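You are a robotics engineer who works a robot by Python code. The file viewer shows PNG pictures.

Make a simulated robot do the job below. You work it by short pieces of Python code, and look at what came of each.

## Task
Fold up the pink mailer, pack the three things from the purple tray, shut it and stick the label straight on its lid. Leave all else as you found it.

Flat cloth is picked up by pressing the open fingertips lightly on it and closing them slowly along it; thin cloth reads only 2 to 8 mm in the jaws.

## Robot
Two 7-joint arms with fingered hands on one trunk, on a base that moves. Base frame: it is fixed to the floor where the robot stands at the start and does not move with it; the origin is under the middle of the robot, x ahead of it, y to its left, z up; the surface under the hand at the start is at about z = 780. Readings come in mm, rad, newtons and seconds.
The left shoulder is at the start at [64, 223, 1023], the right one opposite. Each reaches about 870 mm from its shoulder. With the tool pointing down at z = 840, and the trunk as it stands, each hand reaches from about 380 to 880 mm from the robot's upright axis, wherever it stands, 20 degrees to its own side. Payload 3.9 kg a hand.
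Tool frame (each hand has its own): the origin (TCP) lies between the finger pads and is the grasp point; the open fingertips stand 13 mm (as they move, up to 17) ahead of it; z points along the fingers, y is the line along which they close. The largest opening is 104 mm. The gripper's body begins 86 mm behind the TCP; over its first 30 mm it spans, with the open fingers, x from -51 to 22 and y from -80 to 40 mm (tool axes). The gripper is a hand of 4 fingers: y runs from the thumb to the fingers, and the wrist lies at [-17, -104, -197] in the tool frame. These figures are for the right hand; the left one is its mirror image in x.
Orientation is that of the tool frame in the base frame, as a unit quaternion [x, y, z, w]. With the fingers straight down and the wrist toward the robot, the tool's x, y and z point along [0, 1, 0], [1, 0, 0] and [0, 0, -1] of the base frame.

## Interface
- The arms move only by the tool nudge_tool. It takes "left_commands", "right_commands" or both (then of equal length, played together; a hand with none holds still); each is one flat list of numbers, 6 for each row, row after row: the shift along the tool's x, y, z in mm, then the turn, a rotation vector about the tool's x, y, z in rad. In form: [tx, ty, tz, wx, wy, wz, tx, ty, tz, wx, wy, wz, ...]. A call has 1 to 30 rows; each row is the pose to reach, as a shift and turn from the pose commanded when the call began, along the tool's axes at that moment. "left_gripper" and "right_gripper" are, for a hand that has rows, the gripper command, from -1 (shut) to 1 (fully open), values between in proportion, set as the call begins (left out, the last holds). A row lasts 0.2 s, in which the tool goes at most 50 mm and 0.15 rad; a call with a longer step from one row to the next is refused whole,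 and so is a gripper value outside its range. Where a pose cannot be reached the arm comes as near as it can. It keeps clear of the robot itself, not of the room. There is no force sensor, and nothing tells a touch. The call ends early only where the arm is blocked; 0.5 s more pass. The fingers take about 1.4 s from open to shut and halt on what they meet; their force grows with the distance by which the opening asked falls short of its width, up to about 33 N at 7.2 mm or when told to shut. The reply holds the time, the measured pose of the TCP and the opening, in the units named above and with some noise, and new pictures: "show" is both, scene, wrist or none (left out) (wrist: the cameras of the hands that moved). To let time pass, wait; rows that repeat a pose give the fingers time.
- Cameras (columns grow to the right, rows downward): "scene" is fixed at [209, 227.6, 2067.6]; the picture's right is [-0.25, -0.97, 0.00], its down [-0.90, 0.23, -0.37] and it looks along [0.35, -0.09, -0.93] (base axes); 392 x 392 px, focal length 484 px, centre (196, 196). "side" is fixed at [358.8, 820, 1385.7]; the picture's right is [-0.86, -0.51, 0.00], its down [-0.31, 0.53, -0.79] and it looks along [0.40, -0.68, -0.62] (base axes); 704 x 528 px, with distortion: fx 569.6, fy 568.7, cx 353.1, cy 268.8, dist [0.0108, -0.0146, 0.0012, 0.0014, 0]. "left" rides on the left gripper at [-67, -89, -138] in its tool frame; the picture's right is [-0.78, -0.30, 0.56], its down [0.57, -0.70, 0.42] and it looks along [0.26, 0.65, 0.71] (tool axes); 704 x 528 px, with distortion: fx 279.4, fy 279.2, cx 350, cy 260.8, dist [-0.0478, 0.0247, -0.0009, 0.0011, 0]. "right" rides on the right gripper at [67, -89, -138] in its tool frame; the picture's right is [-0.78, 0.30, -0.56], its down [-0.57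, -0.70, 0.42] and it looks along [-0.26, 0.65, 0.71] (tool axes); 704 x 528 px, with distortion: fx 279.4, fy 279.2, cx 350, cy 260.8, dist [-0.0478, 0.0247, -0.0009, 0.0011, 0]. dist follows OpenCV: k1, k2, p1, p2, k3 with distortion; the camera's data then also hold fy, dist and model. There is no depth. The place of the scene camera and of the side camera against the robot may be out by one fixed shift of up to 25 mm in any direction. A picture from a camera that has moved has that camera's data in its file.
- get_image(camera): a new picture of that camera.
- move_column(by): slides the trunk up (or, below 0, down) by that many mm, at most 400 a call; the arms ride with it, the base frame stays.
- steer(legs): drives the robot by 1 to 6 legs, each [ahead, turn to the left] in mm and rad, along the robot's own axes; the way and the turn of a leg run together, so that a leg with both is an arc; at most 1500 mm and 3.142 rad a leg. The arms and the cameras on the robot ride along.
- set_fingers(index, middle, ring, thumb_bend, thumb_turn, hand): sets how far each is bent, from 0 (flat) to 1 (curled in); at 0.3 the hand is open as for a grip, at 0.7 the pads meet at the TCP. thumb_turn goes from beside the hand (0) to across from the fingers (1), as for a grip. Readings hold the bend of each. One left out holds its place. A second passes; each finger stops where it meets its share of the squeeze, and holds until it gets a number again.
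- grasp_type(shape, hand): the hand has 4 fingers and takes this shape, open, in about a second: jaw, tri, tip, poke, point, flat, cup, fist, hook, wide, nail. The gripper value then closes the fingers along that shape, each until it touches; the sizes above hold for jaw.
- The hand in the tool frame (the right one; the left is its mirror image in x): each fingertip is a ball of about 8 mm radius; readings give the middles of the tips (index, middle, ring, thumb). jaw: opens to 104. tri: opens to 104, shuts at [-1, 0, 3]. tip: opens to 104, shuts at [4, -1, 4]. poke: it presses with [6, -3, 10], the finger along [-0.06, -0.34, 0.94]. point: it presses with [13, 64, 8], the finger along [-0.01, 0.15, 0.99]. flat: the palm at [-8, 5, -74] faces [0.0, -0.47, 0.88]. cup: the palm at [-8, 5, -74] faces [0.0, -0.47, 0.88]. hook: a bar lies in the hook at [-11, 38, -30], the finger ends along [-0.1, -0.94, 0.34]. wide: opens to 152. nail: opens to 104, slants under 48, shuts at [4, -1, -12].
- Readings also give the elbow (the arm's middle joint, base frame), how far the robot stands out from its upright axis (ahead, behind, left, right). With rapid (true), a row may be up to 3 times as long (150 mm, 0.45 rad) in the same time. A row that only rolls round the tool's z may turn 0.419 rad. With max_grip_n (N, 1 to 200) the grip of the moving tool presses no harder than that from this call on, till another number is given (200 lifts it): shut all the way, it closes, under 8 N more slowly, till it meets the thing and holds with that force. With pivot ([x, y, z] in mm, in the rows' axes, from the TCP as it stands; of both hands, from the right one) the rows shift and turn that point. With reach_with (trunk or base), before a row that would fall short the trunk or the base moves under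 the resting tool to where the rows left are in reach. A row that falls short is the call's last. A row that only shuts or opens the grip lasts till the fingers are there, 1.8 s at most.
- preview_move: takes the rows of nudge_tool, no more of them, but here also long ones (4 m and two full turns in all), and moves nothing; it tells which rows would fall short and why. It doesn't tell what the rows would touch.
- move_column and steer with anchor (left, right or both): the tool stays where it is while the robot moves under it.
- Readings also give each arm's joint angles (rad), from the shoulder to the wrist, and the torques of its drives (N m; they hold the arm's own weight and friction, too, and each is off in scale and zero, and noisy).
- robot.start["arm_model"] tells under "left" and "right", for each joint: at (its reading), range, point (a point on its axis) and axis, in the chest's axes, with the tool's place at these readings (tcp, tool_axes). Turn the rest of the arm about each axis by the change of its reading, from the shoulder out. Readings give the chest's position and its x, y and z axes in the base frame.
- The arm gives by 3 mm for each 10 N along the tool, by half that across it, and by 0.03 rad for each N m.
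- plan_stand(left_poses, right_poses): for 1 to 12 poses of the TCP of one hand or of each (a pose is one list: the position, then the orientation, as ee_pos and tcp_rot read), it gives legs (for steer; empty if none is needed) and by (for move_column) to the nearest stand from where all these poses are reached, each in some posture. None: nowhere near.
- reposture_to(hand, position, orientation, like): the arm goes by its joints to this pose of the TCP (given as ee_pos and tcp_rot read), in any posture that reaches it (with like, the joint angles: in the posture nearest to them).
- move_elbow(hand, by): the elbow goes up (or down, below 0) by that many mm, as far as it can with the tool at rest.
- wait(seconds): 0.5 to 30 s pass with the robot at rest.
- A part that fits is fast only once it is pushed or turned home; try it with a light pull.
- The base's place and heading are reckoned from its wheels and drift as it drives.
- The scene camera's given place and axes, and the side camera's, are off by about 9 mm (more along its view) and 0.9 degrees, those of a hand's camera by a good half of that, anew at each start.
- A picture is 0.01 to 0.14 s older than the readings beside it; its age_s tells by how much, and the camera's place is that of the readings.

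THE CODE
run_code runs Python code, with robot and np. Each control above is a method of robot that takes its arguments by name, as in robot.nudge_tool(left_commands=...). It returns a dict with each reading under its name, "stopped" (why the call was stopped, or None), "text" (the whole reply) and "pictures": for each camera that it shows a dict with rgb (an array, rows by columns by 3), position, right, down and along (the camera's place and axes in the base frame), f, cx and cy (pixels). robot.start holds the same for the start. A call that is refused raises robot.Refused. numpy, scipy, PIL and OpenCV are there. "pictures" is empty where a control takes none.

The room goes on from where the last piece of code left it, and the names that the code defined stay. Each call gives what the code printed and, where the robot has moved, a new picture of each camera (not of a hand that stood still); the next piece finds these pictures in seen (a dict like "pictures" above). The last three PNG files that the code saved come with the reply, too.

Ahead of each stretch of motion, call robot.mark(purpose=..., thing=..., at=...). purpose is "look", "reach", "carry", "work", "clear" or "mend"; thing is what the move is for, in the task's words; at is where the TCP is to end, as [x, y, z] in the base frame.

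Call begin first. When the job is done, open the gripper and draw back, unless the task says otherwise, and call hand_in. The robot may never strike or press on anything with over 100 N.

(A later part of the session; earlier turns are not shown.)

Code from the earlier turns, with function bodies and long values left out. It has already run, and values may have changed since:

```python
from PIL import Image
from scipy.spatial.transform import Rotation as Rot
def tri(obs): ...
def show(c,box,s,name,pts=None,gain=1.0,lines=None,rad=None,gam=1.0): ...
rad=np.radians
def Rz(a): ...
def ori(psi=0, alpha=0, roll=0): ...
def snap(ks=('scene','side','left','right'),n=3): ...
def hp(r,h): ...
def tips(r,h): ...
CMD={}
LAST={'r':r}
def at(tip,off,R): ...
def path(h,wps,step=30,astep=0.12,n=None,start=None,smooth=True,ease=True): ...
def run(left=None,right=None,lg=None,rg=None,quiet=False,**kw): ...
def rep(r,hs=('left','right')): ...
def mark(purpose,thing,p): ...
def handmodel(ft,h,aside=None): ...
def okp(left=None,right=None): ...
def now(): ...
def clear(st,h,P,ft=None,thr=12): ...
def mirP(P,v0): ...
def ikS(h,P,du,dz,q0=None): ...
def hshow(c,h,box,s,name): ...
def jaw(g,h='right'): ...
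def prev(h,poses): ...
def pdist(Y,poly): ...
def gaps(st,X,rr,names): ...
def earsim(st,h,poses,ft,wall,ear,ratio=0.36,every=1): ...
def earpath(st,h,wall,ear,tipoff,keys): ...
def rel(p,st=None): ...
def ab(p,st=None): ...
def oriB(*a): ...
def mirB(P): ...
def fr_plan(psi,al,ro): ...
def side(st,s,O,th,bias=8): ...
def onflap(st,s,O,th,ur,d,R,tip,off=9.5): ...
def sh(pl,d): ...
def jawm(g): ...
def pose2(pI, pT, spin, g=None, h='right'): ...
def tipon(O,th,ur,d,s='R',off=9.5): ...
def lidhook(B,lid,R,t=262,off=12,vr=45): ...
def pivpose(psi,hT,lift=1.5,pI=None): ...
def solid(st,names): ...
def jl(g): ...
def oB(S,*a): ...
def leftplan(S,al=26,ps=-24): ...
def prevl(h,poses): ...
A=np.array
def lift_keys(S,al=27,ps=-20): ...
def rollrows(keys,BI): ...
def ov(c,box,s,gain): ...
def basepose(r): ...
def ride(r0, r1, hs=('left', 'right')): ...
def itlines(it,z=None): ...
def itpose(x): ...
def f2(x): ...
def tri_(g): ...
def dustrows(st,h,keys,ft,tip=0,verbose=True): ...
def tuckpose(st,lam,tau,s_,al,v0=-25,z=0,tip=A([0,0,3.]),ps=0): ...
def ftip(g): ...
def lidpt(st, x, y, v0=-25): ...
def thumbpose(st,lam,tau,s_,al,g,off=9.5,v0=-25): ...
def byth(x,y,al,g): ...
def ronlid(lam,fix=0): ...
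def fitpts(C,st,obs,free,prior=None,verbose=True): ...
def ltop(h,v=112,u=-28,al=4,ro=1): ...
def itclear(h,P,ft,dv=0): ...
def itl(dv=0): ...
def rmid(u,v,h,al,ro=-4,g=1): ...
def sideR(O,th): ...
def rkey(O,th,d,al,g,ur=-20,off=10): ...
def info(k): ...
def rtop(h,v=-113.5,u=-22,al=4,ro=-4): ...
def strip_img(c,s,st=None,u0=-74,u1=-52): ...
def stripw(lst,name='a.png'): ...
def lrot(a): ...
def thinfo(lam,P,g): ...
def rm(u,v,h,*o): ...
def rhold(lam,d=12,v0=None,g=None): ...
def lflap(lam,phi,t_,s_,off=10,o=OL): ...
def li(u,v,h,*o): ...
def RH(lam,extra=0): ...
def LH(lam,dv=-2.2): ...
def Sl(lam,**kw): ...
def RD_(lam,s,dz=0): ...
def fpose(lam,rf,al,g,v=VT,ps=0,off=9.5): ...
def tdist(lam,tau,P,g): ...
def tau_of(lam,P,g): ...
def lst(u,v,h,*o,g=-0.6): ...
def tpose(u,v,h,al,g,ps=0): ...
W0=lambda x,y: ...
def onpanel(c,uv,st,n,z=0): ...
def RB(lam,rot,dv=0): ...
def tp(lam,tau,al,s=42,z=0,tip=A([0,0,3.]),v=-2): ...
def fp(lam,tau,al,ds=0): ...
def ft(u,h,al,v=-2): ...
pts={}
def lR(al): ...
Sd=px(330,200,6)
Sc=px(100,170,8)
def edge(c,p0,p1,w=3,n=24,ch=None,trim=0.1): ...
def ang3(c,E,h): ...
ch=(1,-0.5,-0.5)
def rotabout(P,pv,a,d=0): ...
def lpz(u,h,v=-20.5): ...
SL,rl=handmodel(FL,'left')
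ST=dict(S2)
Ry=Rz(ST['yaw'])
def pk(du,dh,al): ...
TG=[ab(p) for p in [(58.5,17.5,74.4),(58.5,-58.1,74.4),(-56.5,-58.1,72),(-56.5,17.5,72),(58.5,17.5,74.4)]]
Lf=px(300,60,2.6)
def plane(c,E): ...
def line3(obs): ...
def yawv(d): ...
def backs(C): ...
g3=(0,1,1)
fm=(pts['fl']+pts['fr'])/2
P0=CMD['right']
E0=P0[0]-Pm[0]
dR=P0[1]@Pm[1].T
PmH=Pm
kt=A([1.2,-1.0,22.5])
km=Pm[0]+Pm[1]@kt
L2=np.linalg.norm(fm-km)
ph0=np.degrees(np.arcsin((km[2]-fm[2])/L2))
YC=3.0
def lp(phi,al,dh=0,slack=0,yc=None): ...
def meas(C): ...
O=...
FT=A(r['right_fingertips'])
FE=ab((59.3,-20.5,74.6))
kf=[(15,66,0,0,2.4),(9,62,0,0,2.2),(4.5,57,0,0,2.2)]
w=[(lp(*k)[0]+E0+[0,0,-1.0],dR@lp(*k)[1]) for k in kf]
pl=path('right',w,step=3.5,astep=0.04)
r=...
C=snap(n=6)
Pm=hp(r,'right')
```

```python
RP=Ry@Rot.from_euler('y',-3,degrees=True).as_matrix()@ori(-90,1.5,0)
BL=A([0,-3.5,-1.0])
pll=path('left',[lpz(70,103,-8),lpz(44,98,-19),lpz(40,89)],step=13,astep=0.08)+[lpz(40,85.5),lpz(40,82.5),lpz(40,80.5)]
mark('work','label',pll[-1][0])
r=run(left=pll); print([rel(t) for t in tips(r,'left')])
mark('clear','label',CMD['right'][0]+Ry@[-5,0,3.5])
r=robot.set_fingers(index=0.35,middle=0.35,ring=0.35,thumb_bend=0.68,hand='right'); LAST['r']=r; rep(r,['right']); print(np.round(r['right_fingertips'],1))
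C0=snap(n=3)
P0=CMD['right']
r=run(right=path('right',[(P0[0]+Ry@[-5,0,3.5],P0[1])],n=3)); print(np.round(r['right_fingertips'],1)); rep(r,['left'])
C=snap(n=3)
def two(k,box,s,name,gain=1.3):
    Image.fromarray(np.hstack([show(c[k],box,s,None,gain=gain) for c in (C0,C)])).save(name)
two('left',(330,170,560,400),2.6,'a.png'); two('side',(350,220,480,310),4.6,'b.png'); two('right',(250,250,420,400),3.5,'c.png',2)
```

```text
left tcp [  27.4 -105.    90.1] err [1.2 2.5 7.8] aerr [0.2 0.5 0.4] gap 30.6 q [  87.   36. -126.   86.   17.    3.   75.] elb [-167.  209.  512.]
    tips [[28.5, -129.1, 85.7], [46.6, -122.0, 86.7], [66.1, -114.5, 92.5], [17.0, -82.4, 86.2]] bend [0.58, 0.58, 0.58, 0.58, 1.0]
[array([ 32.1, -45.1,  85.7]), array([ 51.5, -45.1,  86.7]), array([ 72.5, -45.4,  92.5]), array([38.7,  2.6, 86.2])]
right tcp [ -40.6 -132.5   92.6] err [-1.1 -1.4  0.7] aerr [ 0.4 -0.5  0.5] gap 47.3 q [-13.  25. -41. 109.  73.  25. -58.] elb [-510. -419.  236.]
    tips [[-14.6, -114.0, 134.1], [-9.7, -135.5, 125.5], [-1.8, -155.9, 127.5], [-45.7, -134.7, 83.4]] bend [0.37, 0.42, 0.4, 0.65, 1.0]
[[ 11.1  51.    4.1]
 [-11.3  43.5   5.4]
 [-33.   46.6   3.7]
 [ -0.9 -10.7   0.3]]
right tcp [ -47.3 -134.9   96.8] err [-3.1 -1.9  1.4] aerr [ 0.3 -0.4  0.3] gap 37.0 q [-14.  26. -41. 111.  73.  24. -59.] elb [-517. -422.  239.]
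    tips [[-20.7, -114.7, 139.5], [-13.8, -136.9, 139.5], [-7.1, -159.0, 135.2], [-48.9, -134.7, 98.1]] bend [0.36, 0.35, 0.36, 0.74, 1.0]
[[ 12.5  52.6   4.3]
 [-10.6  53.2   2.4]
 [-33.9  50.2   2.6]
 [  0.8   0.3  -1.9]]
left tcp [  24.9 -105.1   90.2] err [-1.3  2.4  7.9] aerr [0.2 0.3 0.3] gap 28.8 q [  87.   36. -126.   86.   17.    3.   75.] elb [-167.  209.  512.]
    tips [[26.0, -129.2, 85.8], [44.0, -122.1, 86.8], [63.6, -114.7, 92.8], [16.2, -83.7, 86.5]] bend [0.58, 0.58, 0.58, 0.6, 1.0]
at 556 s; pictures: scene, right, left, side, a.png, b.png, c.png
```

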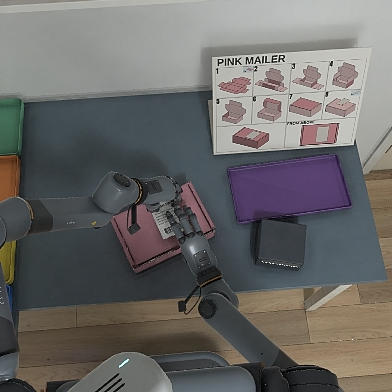

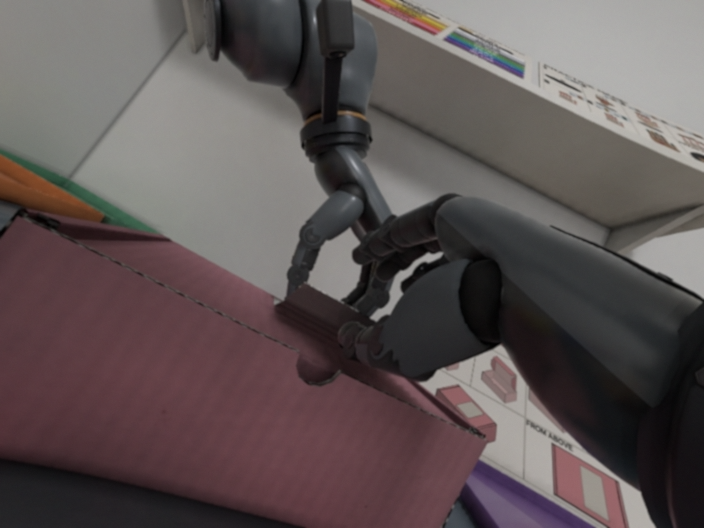

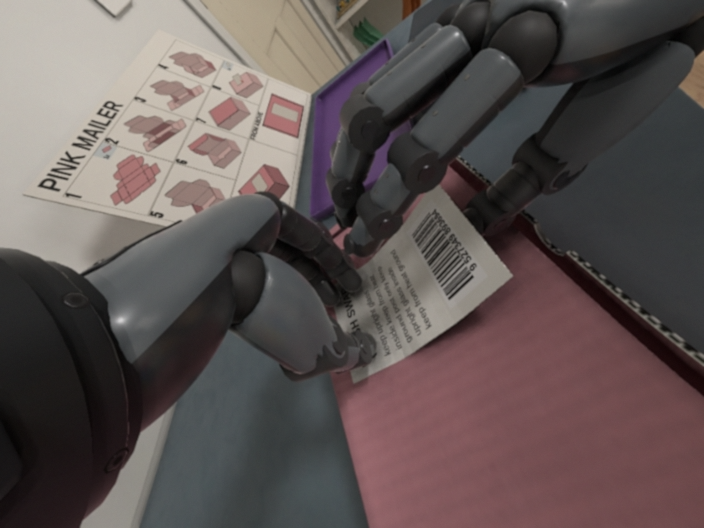

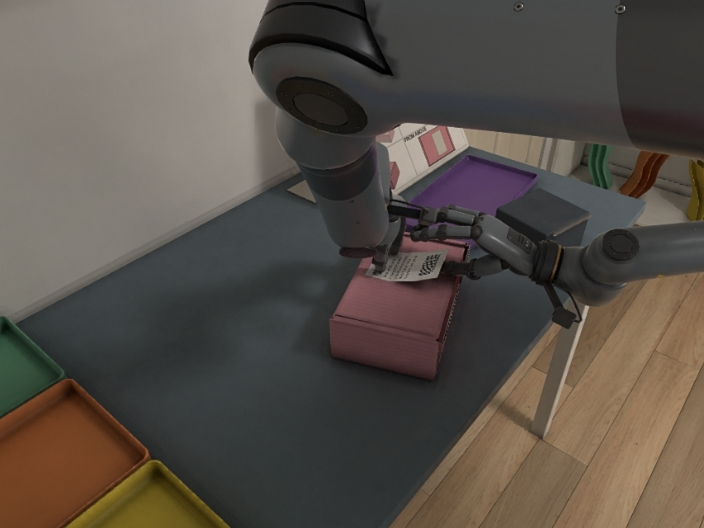

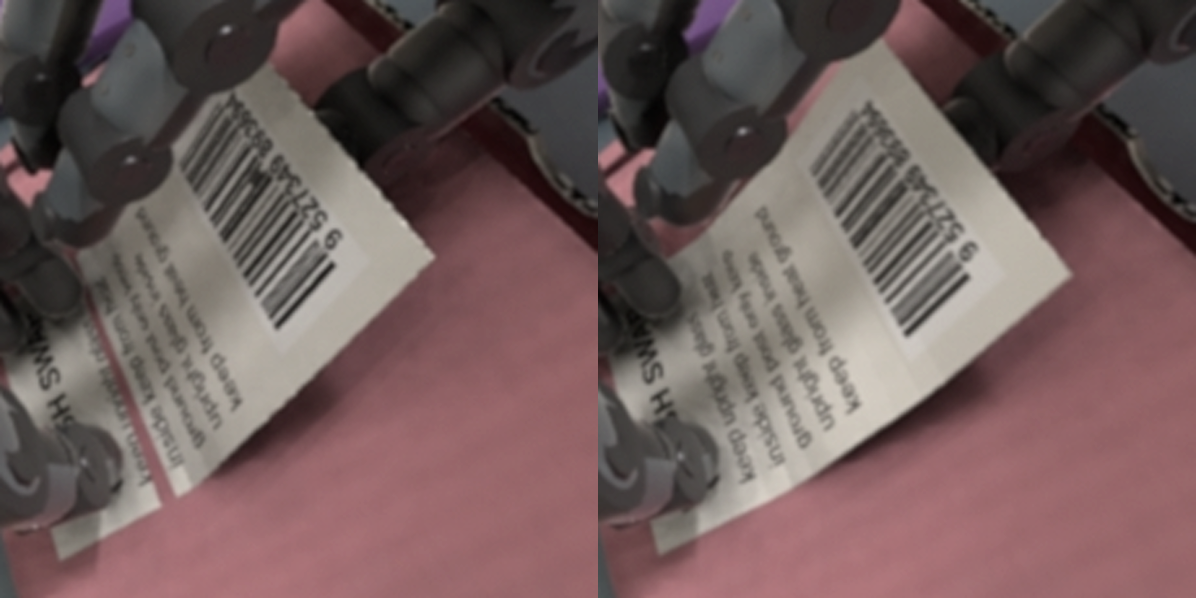

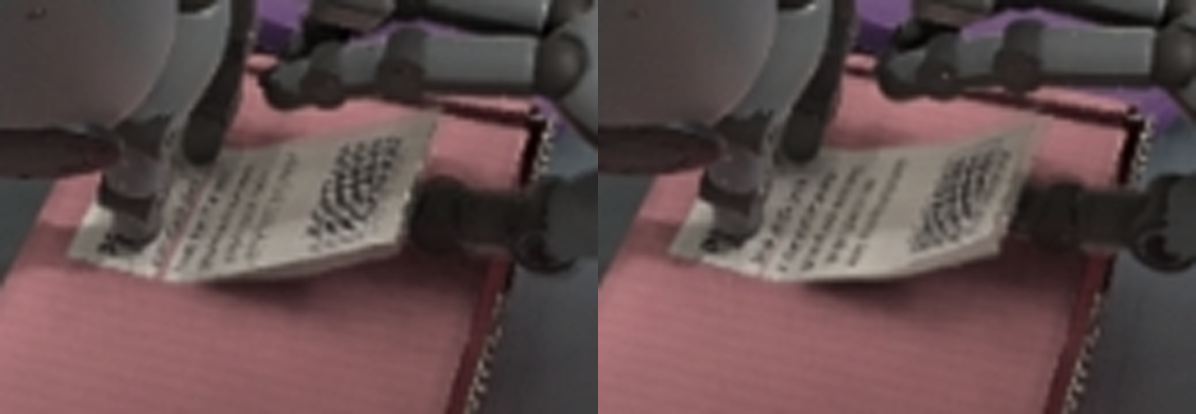

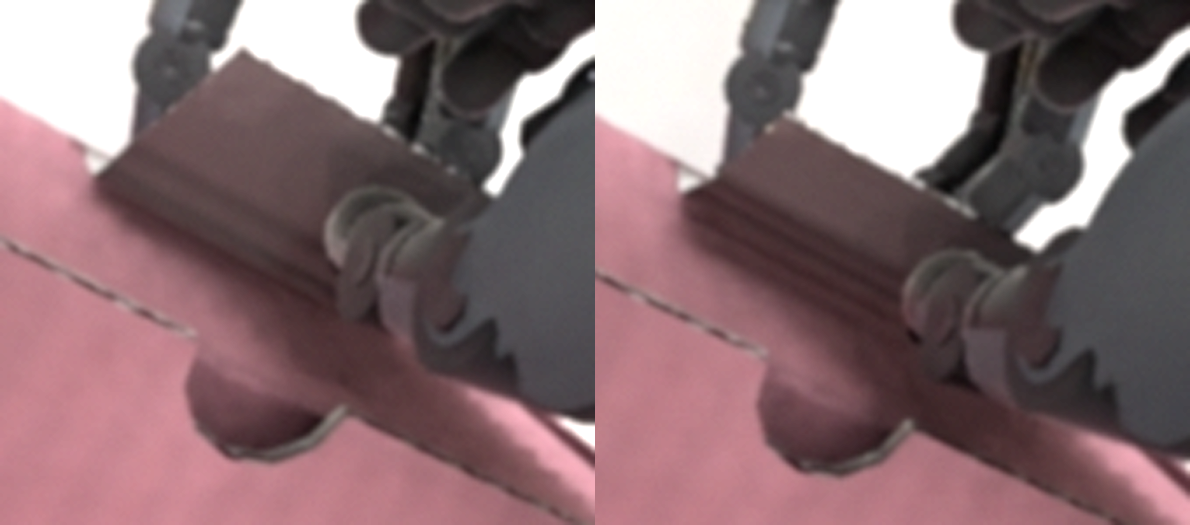

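```python
C0=snap(n=1)
P0=CMD['right']
pl=path('right',[(P0[0]+Ry@[-10,0,3],P0[1])],n=4)
mark('clear','label',pl[-1][0])
r=run(right=pl); print(np.round(r['right_fingertips'],1),[rel(t) for t in tips(r,'right')]); rep(r,['left'])
C=snap(n=1)
two('left',(330,170,560,400),2.6,'a.png'); two('side',(350,220,480,310),4.6,'b.png'); two('right',(250,250,420,400),3.5,'c.png',2)
```

```text
right tcp [ -56.4 -139.8  100.3] err [-3.  -3.2  1.9] aerr [ 0.3 -0.4  0.3] gap 48.3 q [-16.  27. -41. 112.  73.  24. -59.] elb [-524. -425.  242.]
    tips [[-29.8, -120.4, 143.9], [-22.3, -141.8, 142.1], [-16.1, -163.2, 141.6], [-58.5, -140.8, 91.7]] bend [0.35, 0.35, 0.35, 0.69, 1.0]
[[ 11.9  53.2   3.6]
 [-10.8  52.8   3.3]
 [-33.   52.8   1.4]
 [ -0.8  -8.5   2.7]] [array([-18.8, -15.4, 143.9]), array([-19.8, -38. , 142.1]), array([-21.9, -60.2, 141.6]), array([-53.1, -23.7,  91.7])]
left tcp [  25.7 -105.4   90.3] err [-0.4  2.1  8. ] aerr [0.2 0.3 0.3] gap 30.9 q [  87.   36. -125.   86.   17.    3.   75.] elb [-167.  209.  512.]
    tips [[26.8, -129.5, 85.9], [44.9, -122.4, 86.9], [64.4, -114.9, 92.9], [17.3, -83.0, 87.4]] bend [0.58, 0.58, 0.58, 0.58, 1.0]
at 557 s; pictures: scene, right, side, a.png, b.png, c.png
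```

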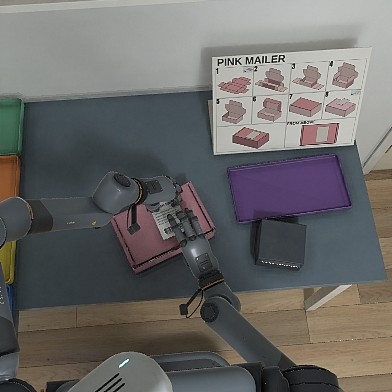

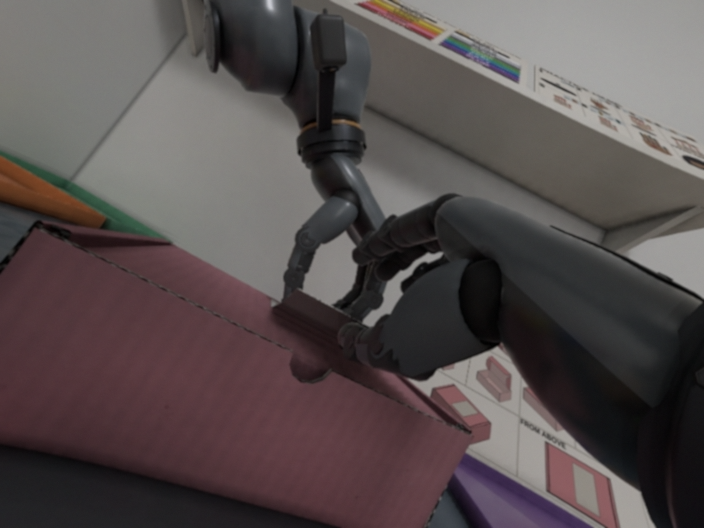

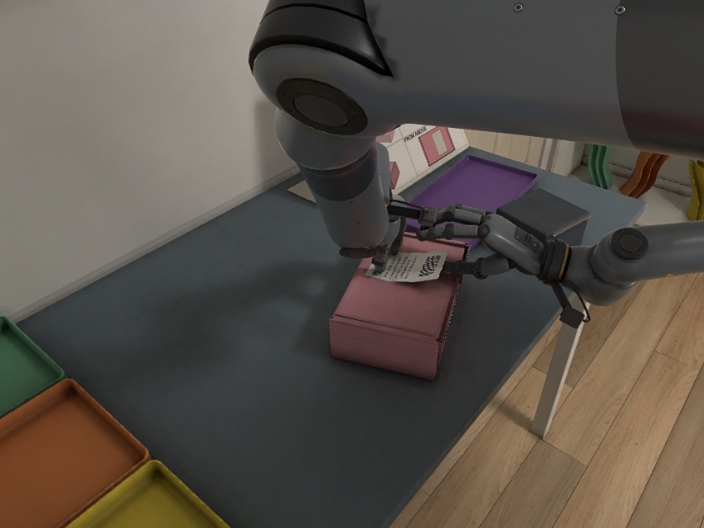

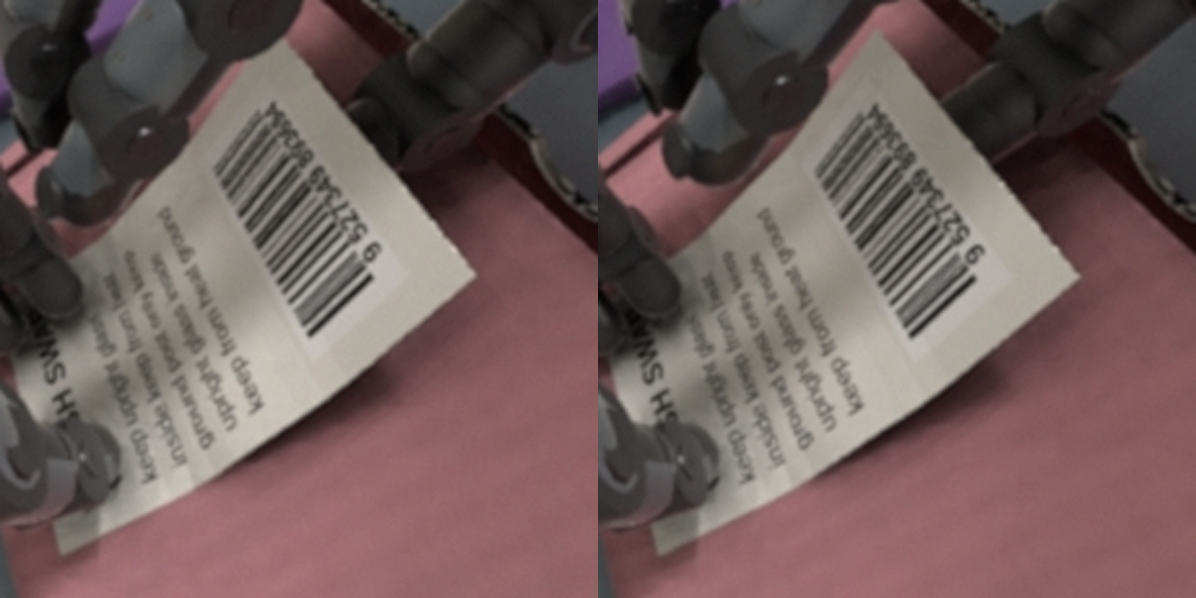

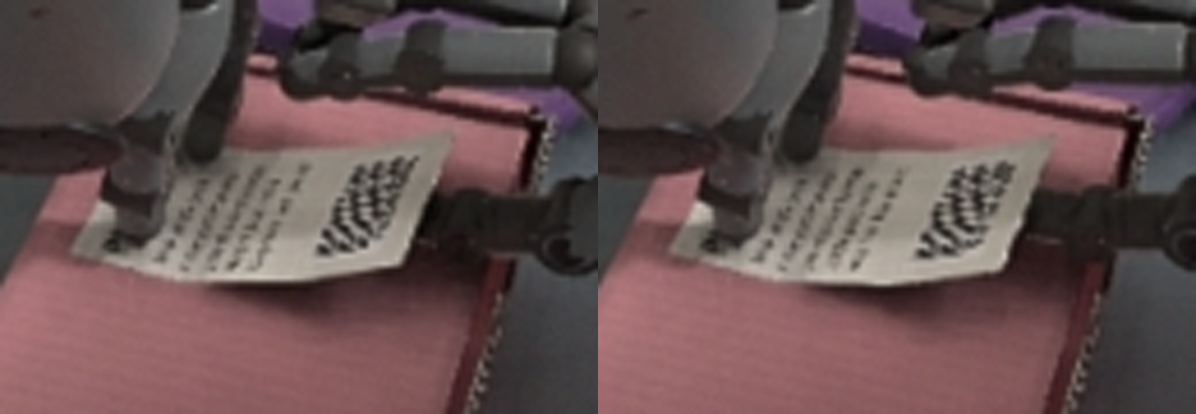

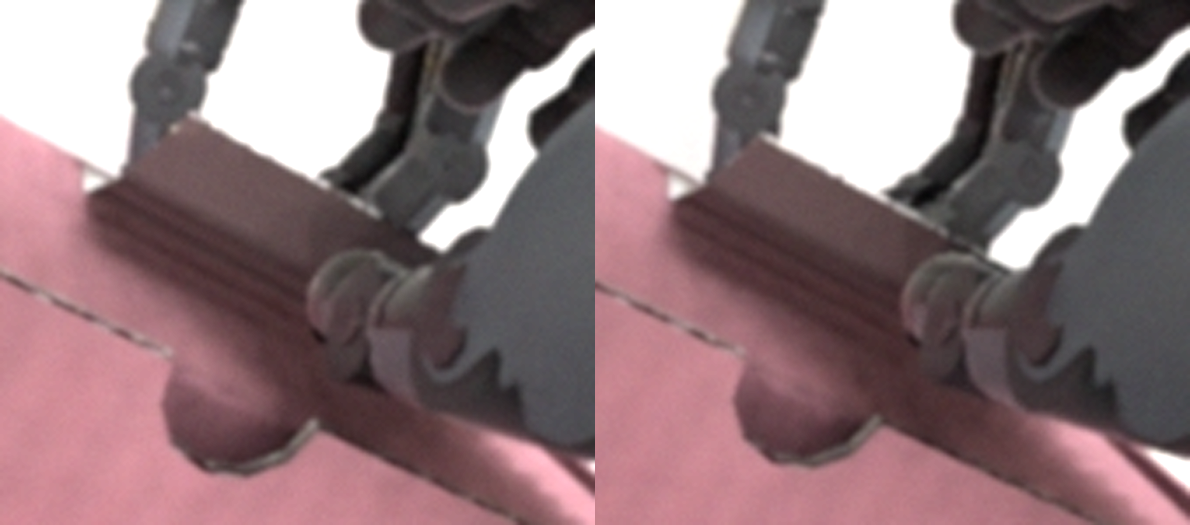

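```python
C0=C
P0=CMD['right']
pl=path('right',[(P0[0]+Ry@[-18,0,2],P0[1])],n=5)
mark('clear','label',pl[-1][0])
r=run(right=pl); print([rel(t) for t in tips(r,'right')]); rep(r,['left'])
C=snap(n=2)
two('left',(330,170,560,400),2.6,'a.png'); two('side',(350,220,480,310),4.6,'b.png'); two('right',(250,250,420,400),3.5,'c.png',2)
```

```text
right tcp [ -71.1 -148.5  101.5] err [-0.9 -5.2  1.1] aerr [ 0.4 -0.5  0.3] gap 48.3 q [-18.  29. -41. 115.  72.  26. -57.] elb [-534. -437.  250.]
    tips [[-44.5, -129.2, 145.1], [-37.1, -150.6, 143.4], [-30.8, -172.0, 142.8], [-73.2, -149.5, 92.8]] bend [0.35, 0.35, 0.35, 0.69, 1.0]
[array([-35.8, -18.2, 145.1]), array([-36.8, -40.8, 143.4]), array([-38.9, -62.9, 142.8]), array([-69.9, -26.4,  92.8])]
left tcp [  27.2 -105.3   88.4] err [1.1 2.2 6.1] aerr [0.2 0.3 0.3] gap 32.4 q [  87.   36. -125.   86.   17.    3.   75.] elb [-169.  205.  511.]
    tips [[28.4, -129.4, 84.0], [46.4, -122.4, 85.0], [66.0, -114.9, 91.0], [17.8, -82.4, 86.3]] bend [0.58, 0.58, 0.58, 0.56, 1.0]
at 559 s; pictures: scene, right, side, a.png, b.png, c.png
```

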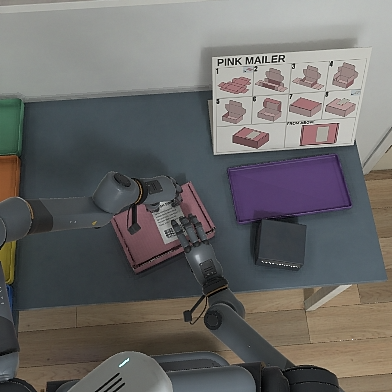

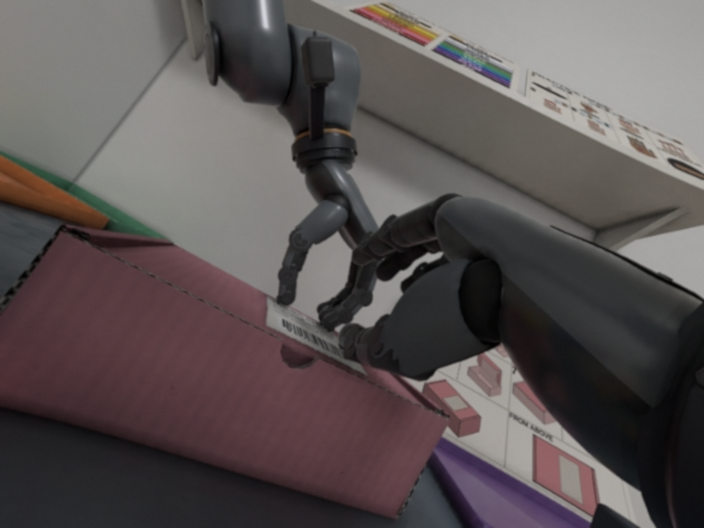

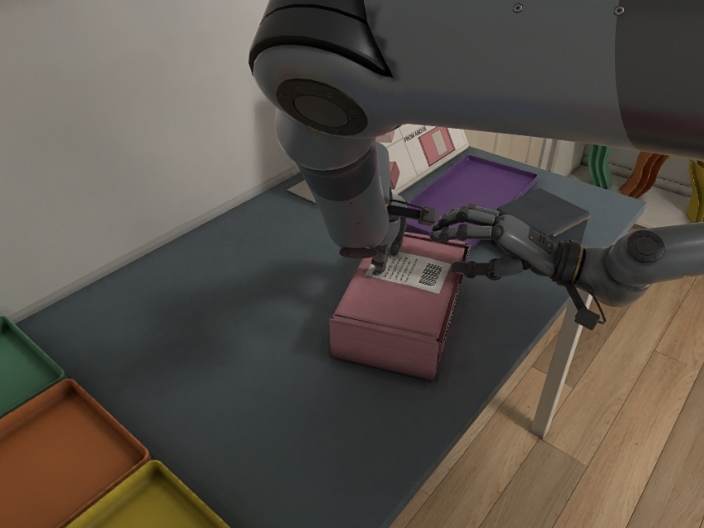

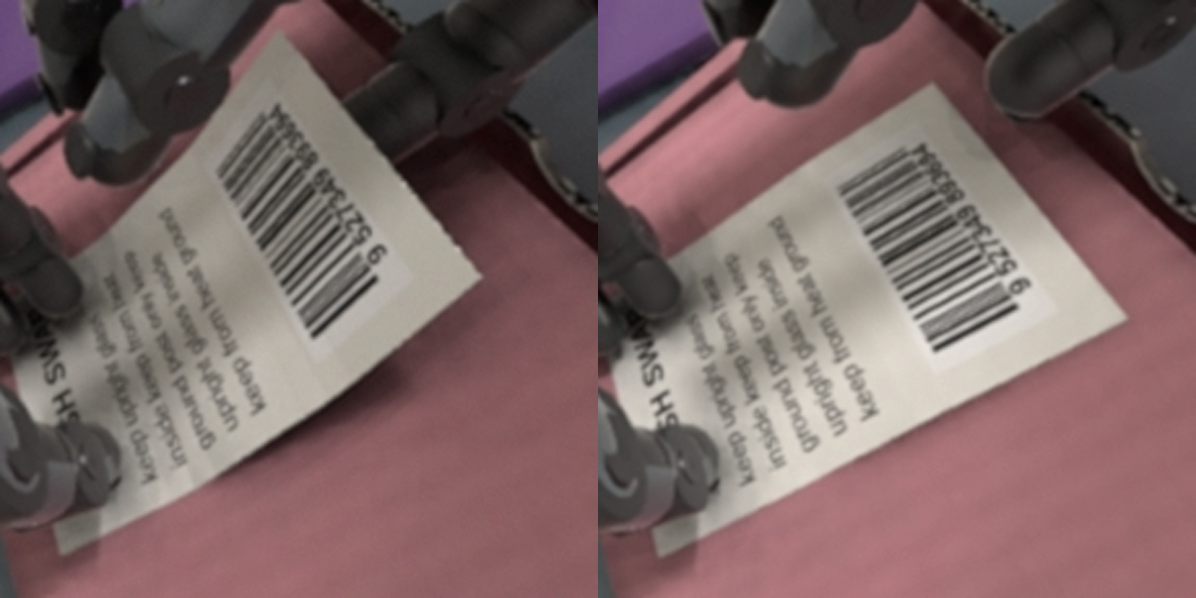

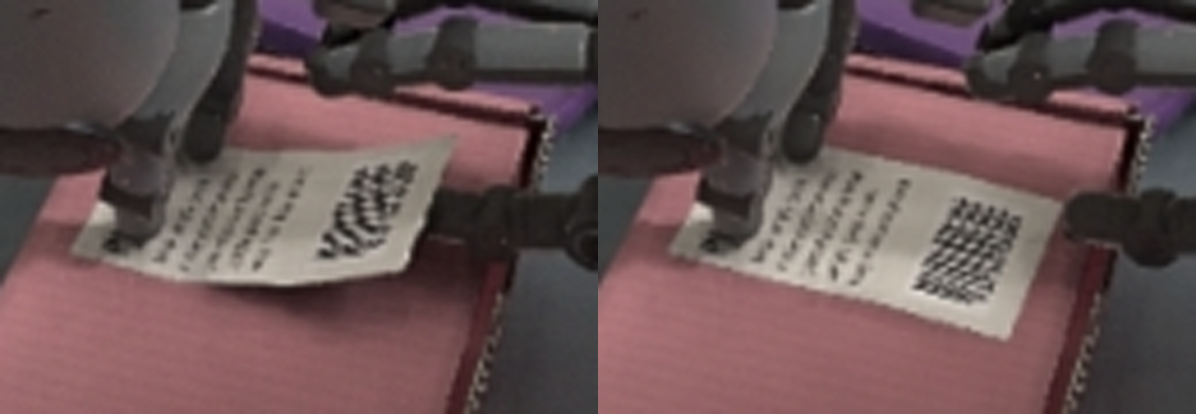

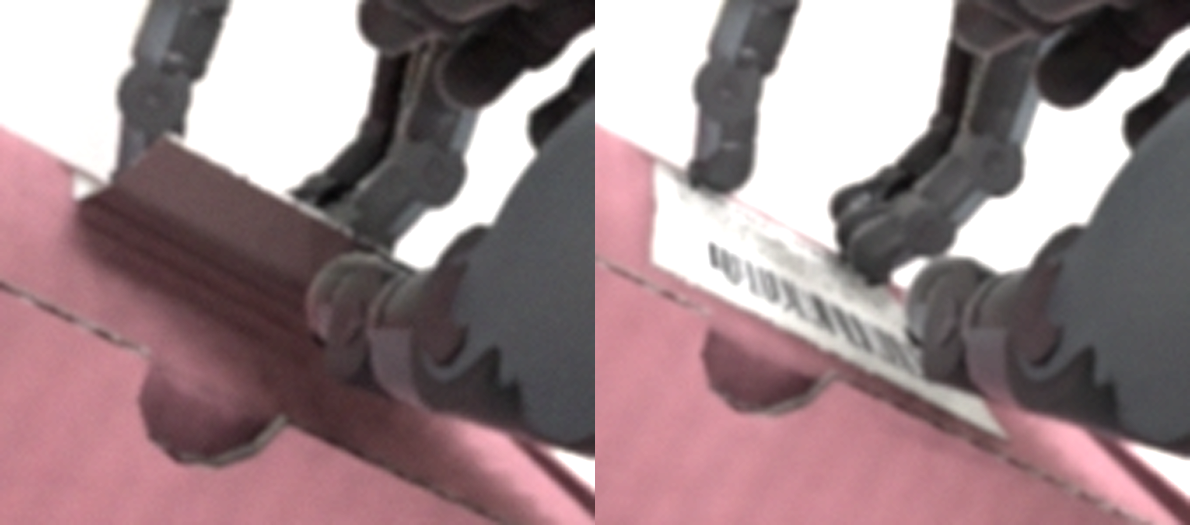

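```python
P0=CMD['right']
RE=(A([-215,-255,175.]),ori(8,55,0))
pr=path('right',[(P0[0]+Ry@[-45,-8,22],P0[1]),RE],n=14)
p2=[lpz(40,88),lpz(37,95)]+[lpz(24,98),lpz(9,96),lpz(3,90),lpz(3,85),lpz(3,82),lpz(3,80)]
p3=[lpz(3,86.5),lpz(0,93.5),lpz(-14,96.5),lpz(-29,94.5),lpz(-35,88.5),lpz(-35,83.5),lpz(-35,80.5),lpz(-35,78.7)]
SR,rr=handmodel(r['right_fingertips'],'right')
for a,b in zip(pr+[pr[-1]]*2,p2+p3):
    XR=a[0]+SR@a[1].T; XL=b[0]+SL@b[1].T; print(round((np.linalg.norm(XL[:,None]-XR[None],axis=2)-rl[:,None]-rr[None]).min()),end=' ')
print([clear(ST,'right',P,jawm(1),15) for P in pr[7:]])
if okp(left=p2+p3,right=pr):
    mark('work','label',p2[-1][0]); r=run(left=p2,right=pr[:8]); print([rel(t) for t in tips(r,'left')])
    mark('work','label',p3[-1][0]); r=run(left=p3,right=pr[8:],rg=1,max_grip_n=200); print([rel(t) for t in tips(r,'left')])
C=snap(n=2)
show(C['left'],(250,150,650,500),2.5,'a.png',gain=1.2)
show(C['side'],(320,190,500,380),5,'b.png',gain=1.4)
```

```text
48 55 52 48 55 69 85 101 113 124 125 123 129 141 141 141 [{}, {}, {}, {}, {}, {}, {}]
left tcp [  -7.7 -119.    88.6] err [0.5 2.2 6.8] aerr [0.1 0.4 0.3] gap 31.6 q [  86.   38. -123.   93.   15.   -4.   75.] elb [-171.  216.  509.]
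    tips [[-6.6, -143.2, 84.2], [11.5, -136.1, 85.2], [31.0, -128.6, 91.1], [-17.1, -96.2, 85.2]] bend [0.58, 0.58, 0.58, 0.57, 1.0]
right tcp [-158.8 -206.9  147. ] err [-1.3 -3.4 -0.7] aerr [ 0.1 -0.4  0.5] gap 48.3 q [-38.  40. -38. 134.  69.  31. -60.] elb [-620. -476.  318.]
    tips [[-130.2, -188.5, 189.7], [-124.7, -210.5, 188.7], [-120.4, -232.4, 188.9], [-161.0, -208.1, 138.4]] bend [0.35, 0.35, 0.35, 0.69, 1.0]
[array([ -5.7, -45.1,  84.2]), array([ 13.7, -45.2,  85.2]), array([ 34.6, -45.5,  91.1]), array([ 2. ,  2.4, 85.2])]
left tcp [ -43.3 -132.8   86.3] err [0.2 2.5 5.8] aerr [0.2 0.3 0.3] gap 31.2 q [  84.   39. -121.  100.   13.  -10.   75.] elb [-176.  220.  504.]
    tips [[-42.2, -156.9, 81.9], [-24.1, -149.8, 82.9], [-4.6, -142.3, 88.9], [-51.3, -109.8, 82.9]] bend [0.58, 0.58, 0.58, 0.57, 1.0]
right tcp [-218.1 -259.   176.2] err [-3.1 -4.   1.2] aerr [ 0.  -0.5  0.5] gap 101.2 q [-53.  48. -35. 143.  64.  40. -59.] elb [-668. -493.  386.]
    tips [[-184.5, -242.4, 222.5], [-179.8, -264.5, 223.0], [-179.4, -287.9, 225.6], [-250.8, -264.1, 126.3]] bend [0.32, 0.3, 0.3, 0.34, 0.98]
[array([-43.9, -44.7,  81.9]), array([-24.5, -44.8,  82.9]), array([ -3.5, -45.1,  88.9]), array([-34.9,   2.5,  82.9])]
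at 563 s; pictures: scene, right, left, side, a.png, b.png
```

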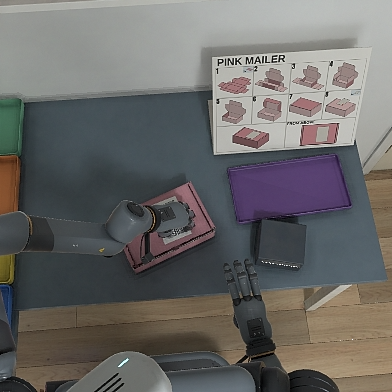

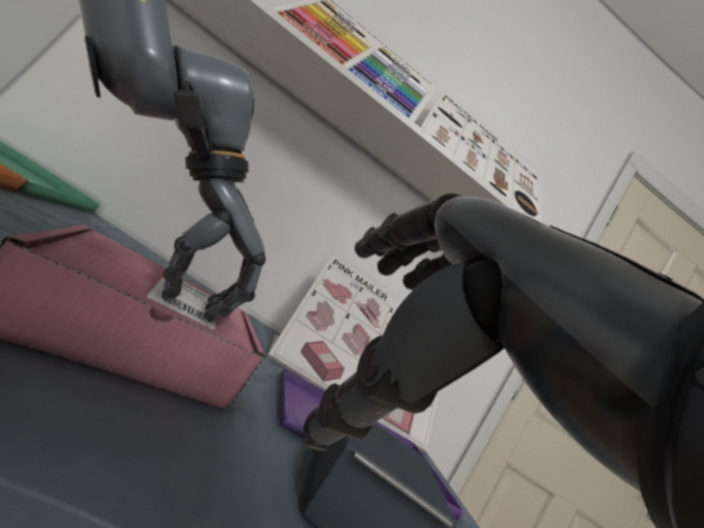

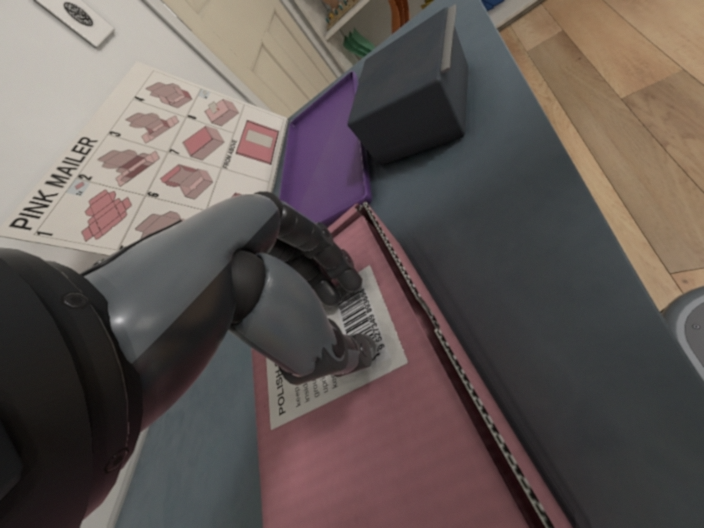

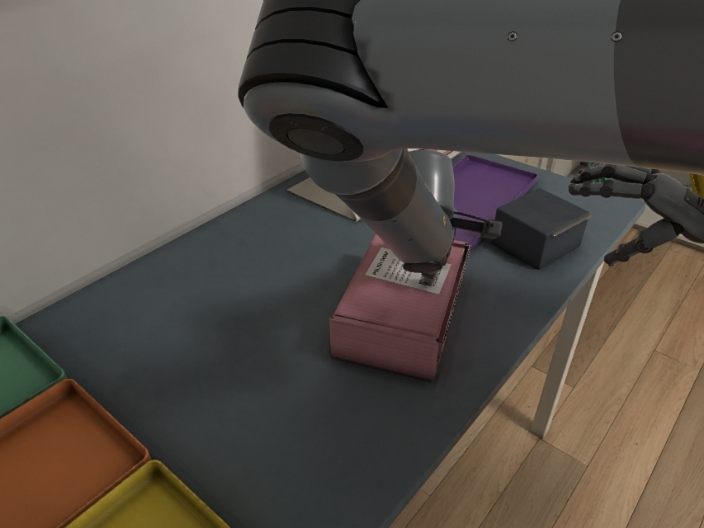

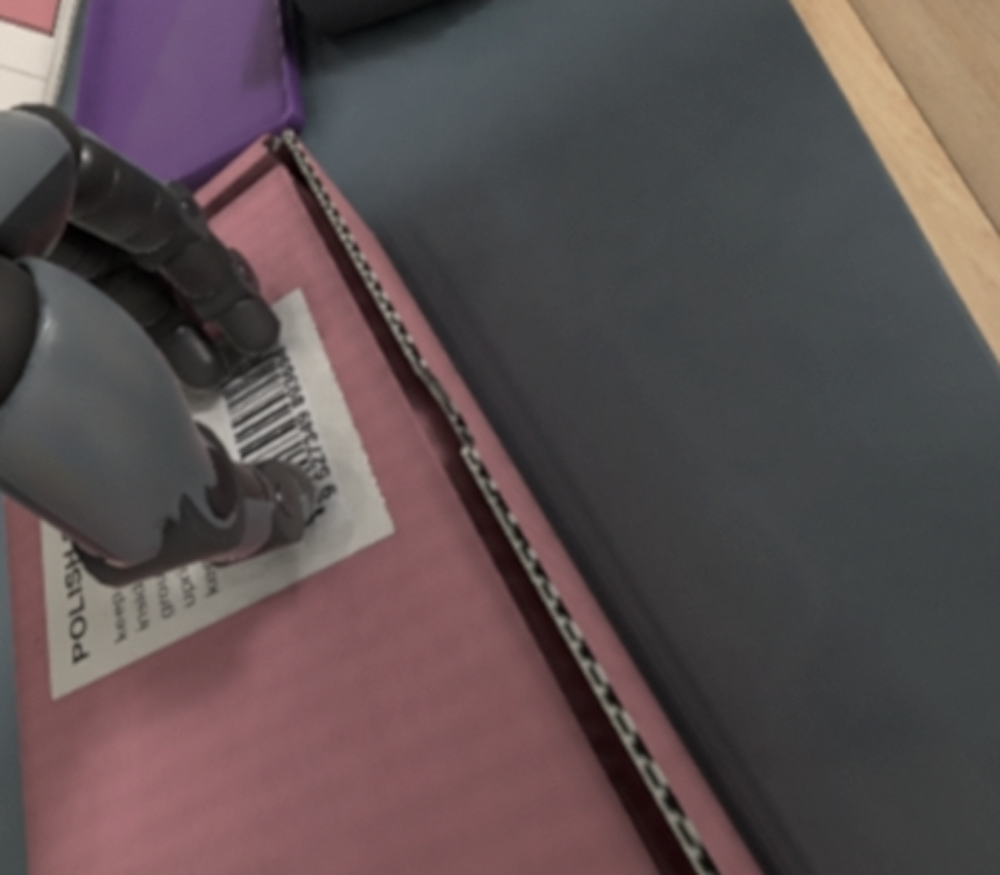

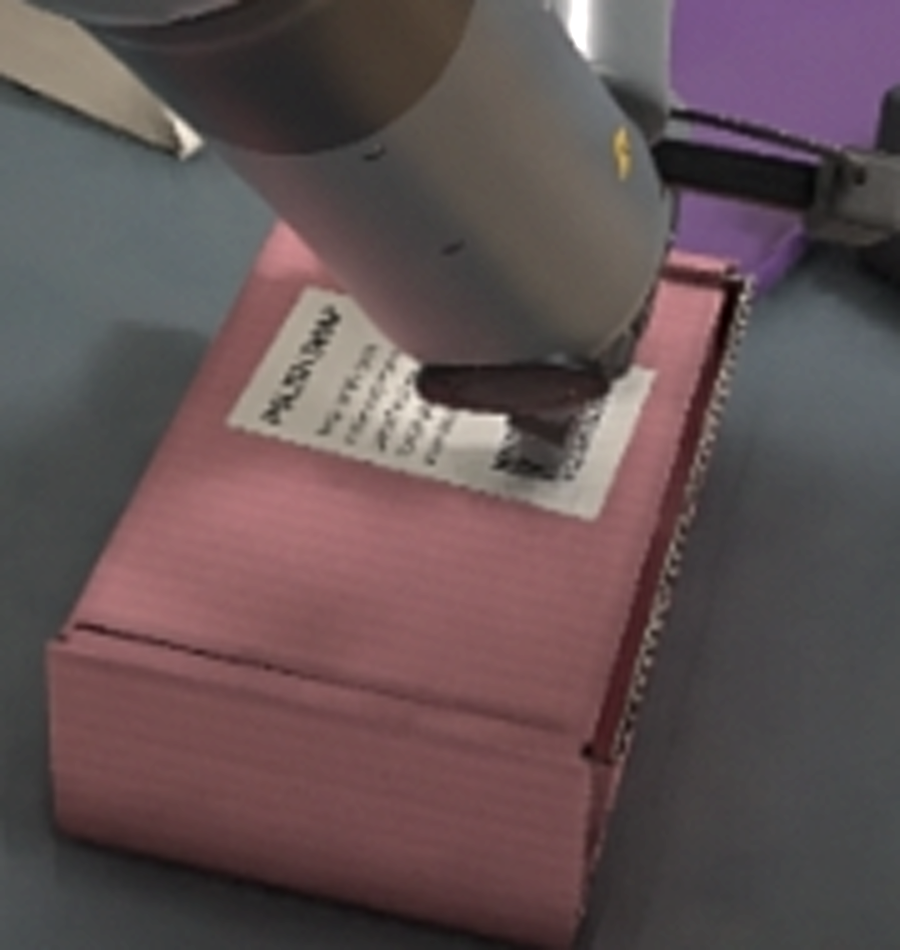

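```python
pa=[lpz(-35,85.5),lpz(-32,93,-16),lpz(-25,95,-6),lpz(-20,90,3),lpz(-19,84.5,4),lpz(-19,81.5,4),lpz(-19,79.6,4)]
pb=[lpz(-19,86.5,4),lpz(-14,94.5,4),lpz(6,98.5,4),lpz(26,97,4),lpz(33,91,4),lpz(33,86,4),lpz(33,83.5,4),lpz(33,81.6,4)]
LE=(A([-110,130,215.]),ori(-55,10,0))
pc=[lpz(33,89,4),lpz(33,101,5)]+path('left',[(lpz(28,135,30)[0],RP),LE],start=lpz(33,101,5),step=32,astep=0.11)
print(len(pc),okp(left=pa+pb+pc),[clear(ST,'left',P,jl(1),15) for P in pc[2:]])
mark('work','label',pa[-1][0]); r=run(left=pa); print([rel(t) for t in tips(r,'left')])
mark('work','label',pb[-1][0]); r=run(left=pb); print([rel(t) for t in tips(r,'left')])
mark('clear','label',LE[0]); r=run(left=pc[:3],quiet=True); r=run(left=pc[3:],lg=1)
C=snap(n=6)
show(C['side'],(310,200,500,390),5,'a.png',gain=1.4)
show(C['scene'],(100,170,230,285),8,'b.png',gain=1.0)
show(C['right'],(0,180,330,450),3,'c.png',gain=1.6)
```

```text
13 True [{}, {}, {}, {}, {}, {}, {}, {}, {}, {}, {}]
left tcp [ -36.9 -103.5   87.6] err [0.8 3.  6.2] aerr [0.1 0.3 0.2] gap 30.1 q [  83.   43. -122.  100.   12.   -8.   73.] elb [-182.  240.  505.]
    tips [[-35.9, -127.7, 83.2], [-17.8, -120.6, 84.3], [1.8, -113.2, 90.2], [-45.8, -80.8, 84.3]] bend [0.58, 0.58, 0.58, 0.58, 1.0]
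[array([-27.1, -19.9,  83.2]), array([ -7.8, -20. ,  84.3]), array([ 13.2, -20.4,  90.2]), array([-19. ,  27.4,  84.3])]
left tcp [ 11.8 -84.   88.6] err [1.2 3.4 5.2] aerr [0.1 0.3 0.3] gap 31.5 q [  85.   42. -124.   92.   16.    1.   71.] elb [-177.  232.  512.]
    tips [[12.9, -108.1, 84.2], [31.0, -101.0, 85.3], [50.5, -93.5, 91.2], [2.5, -61.3, 84.8]] bend [0.58, 0.58, 0.58, 0.57, 1.0]
[array([ 25.4, -19.8,  84.2]), array([ 44.8, -19.9,  85.3]), array([ 65.7, -20.2,  91.2]), array([33.1, 27.6, 84.8])]
left tcp [-112.3  134.7  215.8] err [-2.3  4.7  0.8] aerr [-0.2 -0.   0.2] gap 94.3 q [ 103.  105. -147.  128.   -9.   12.   74.] elb [-416.  406.  594.]
    tips [[-88.2, 79.1, 222.7], [-68.6, 91.9, 222.5], [-50.0, 107.4, 225.2], [-145.7, 183.6, 203.6]] bend [0.31, 0.3, 0.3, 0.35, 0.98]
at 572 s; pictures: scene, left, side, a.png, b.png, c.png
```

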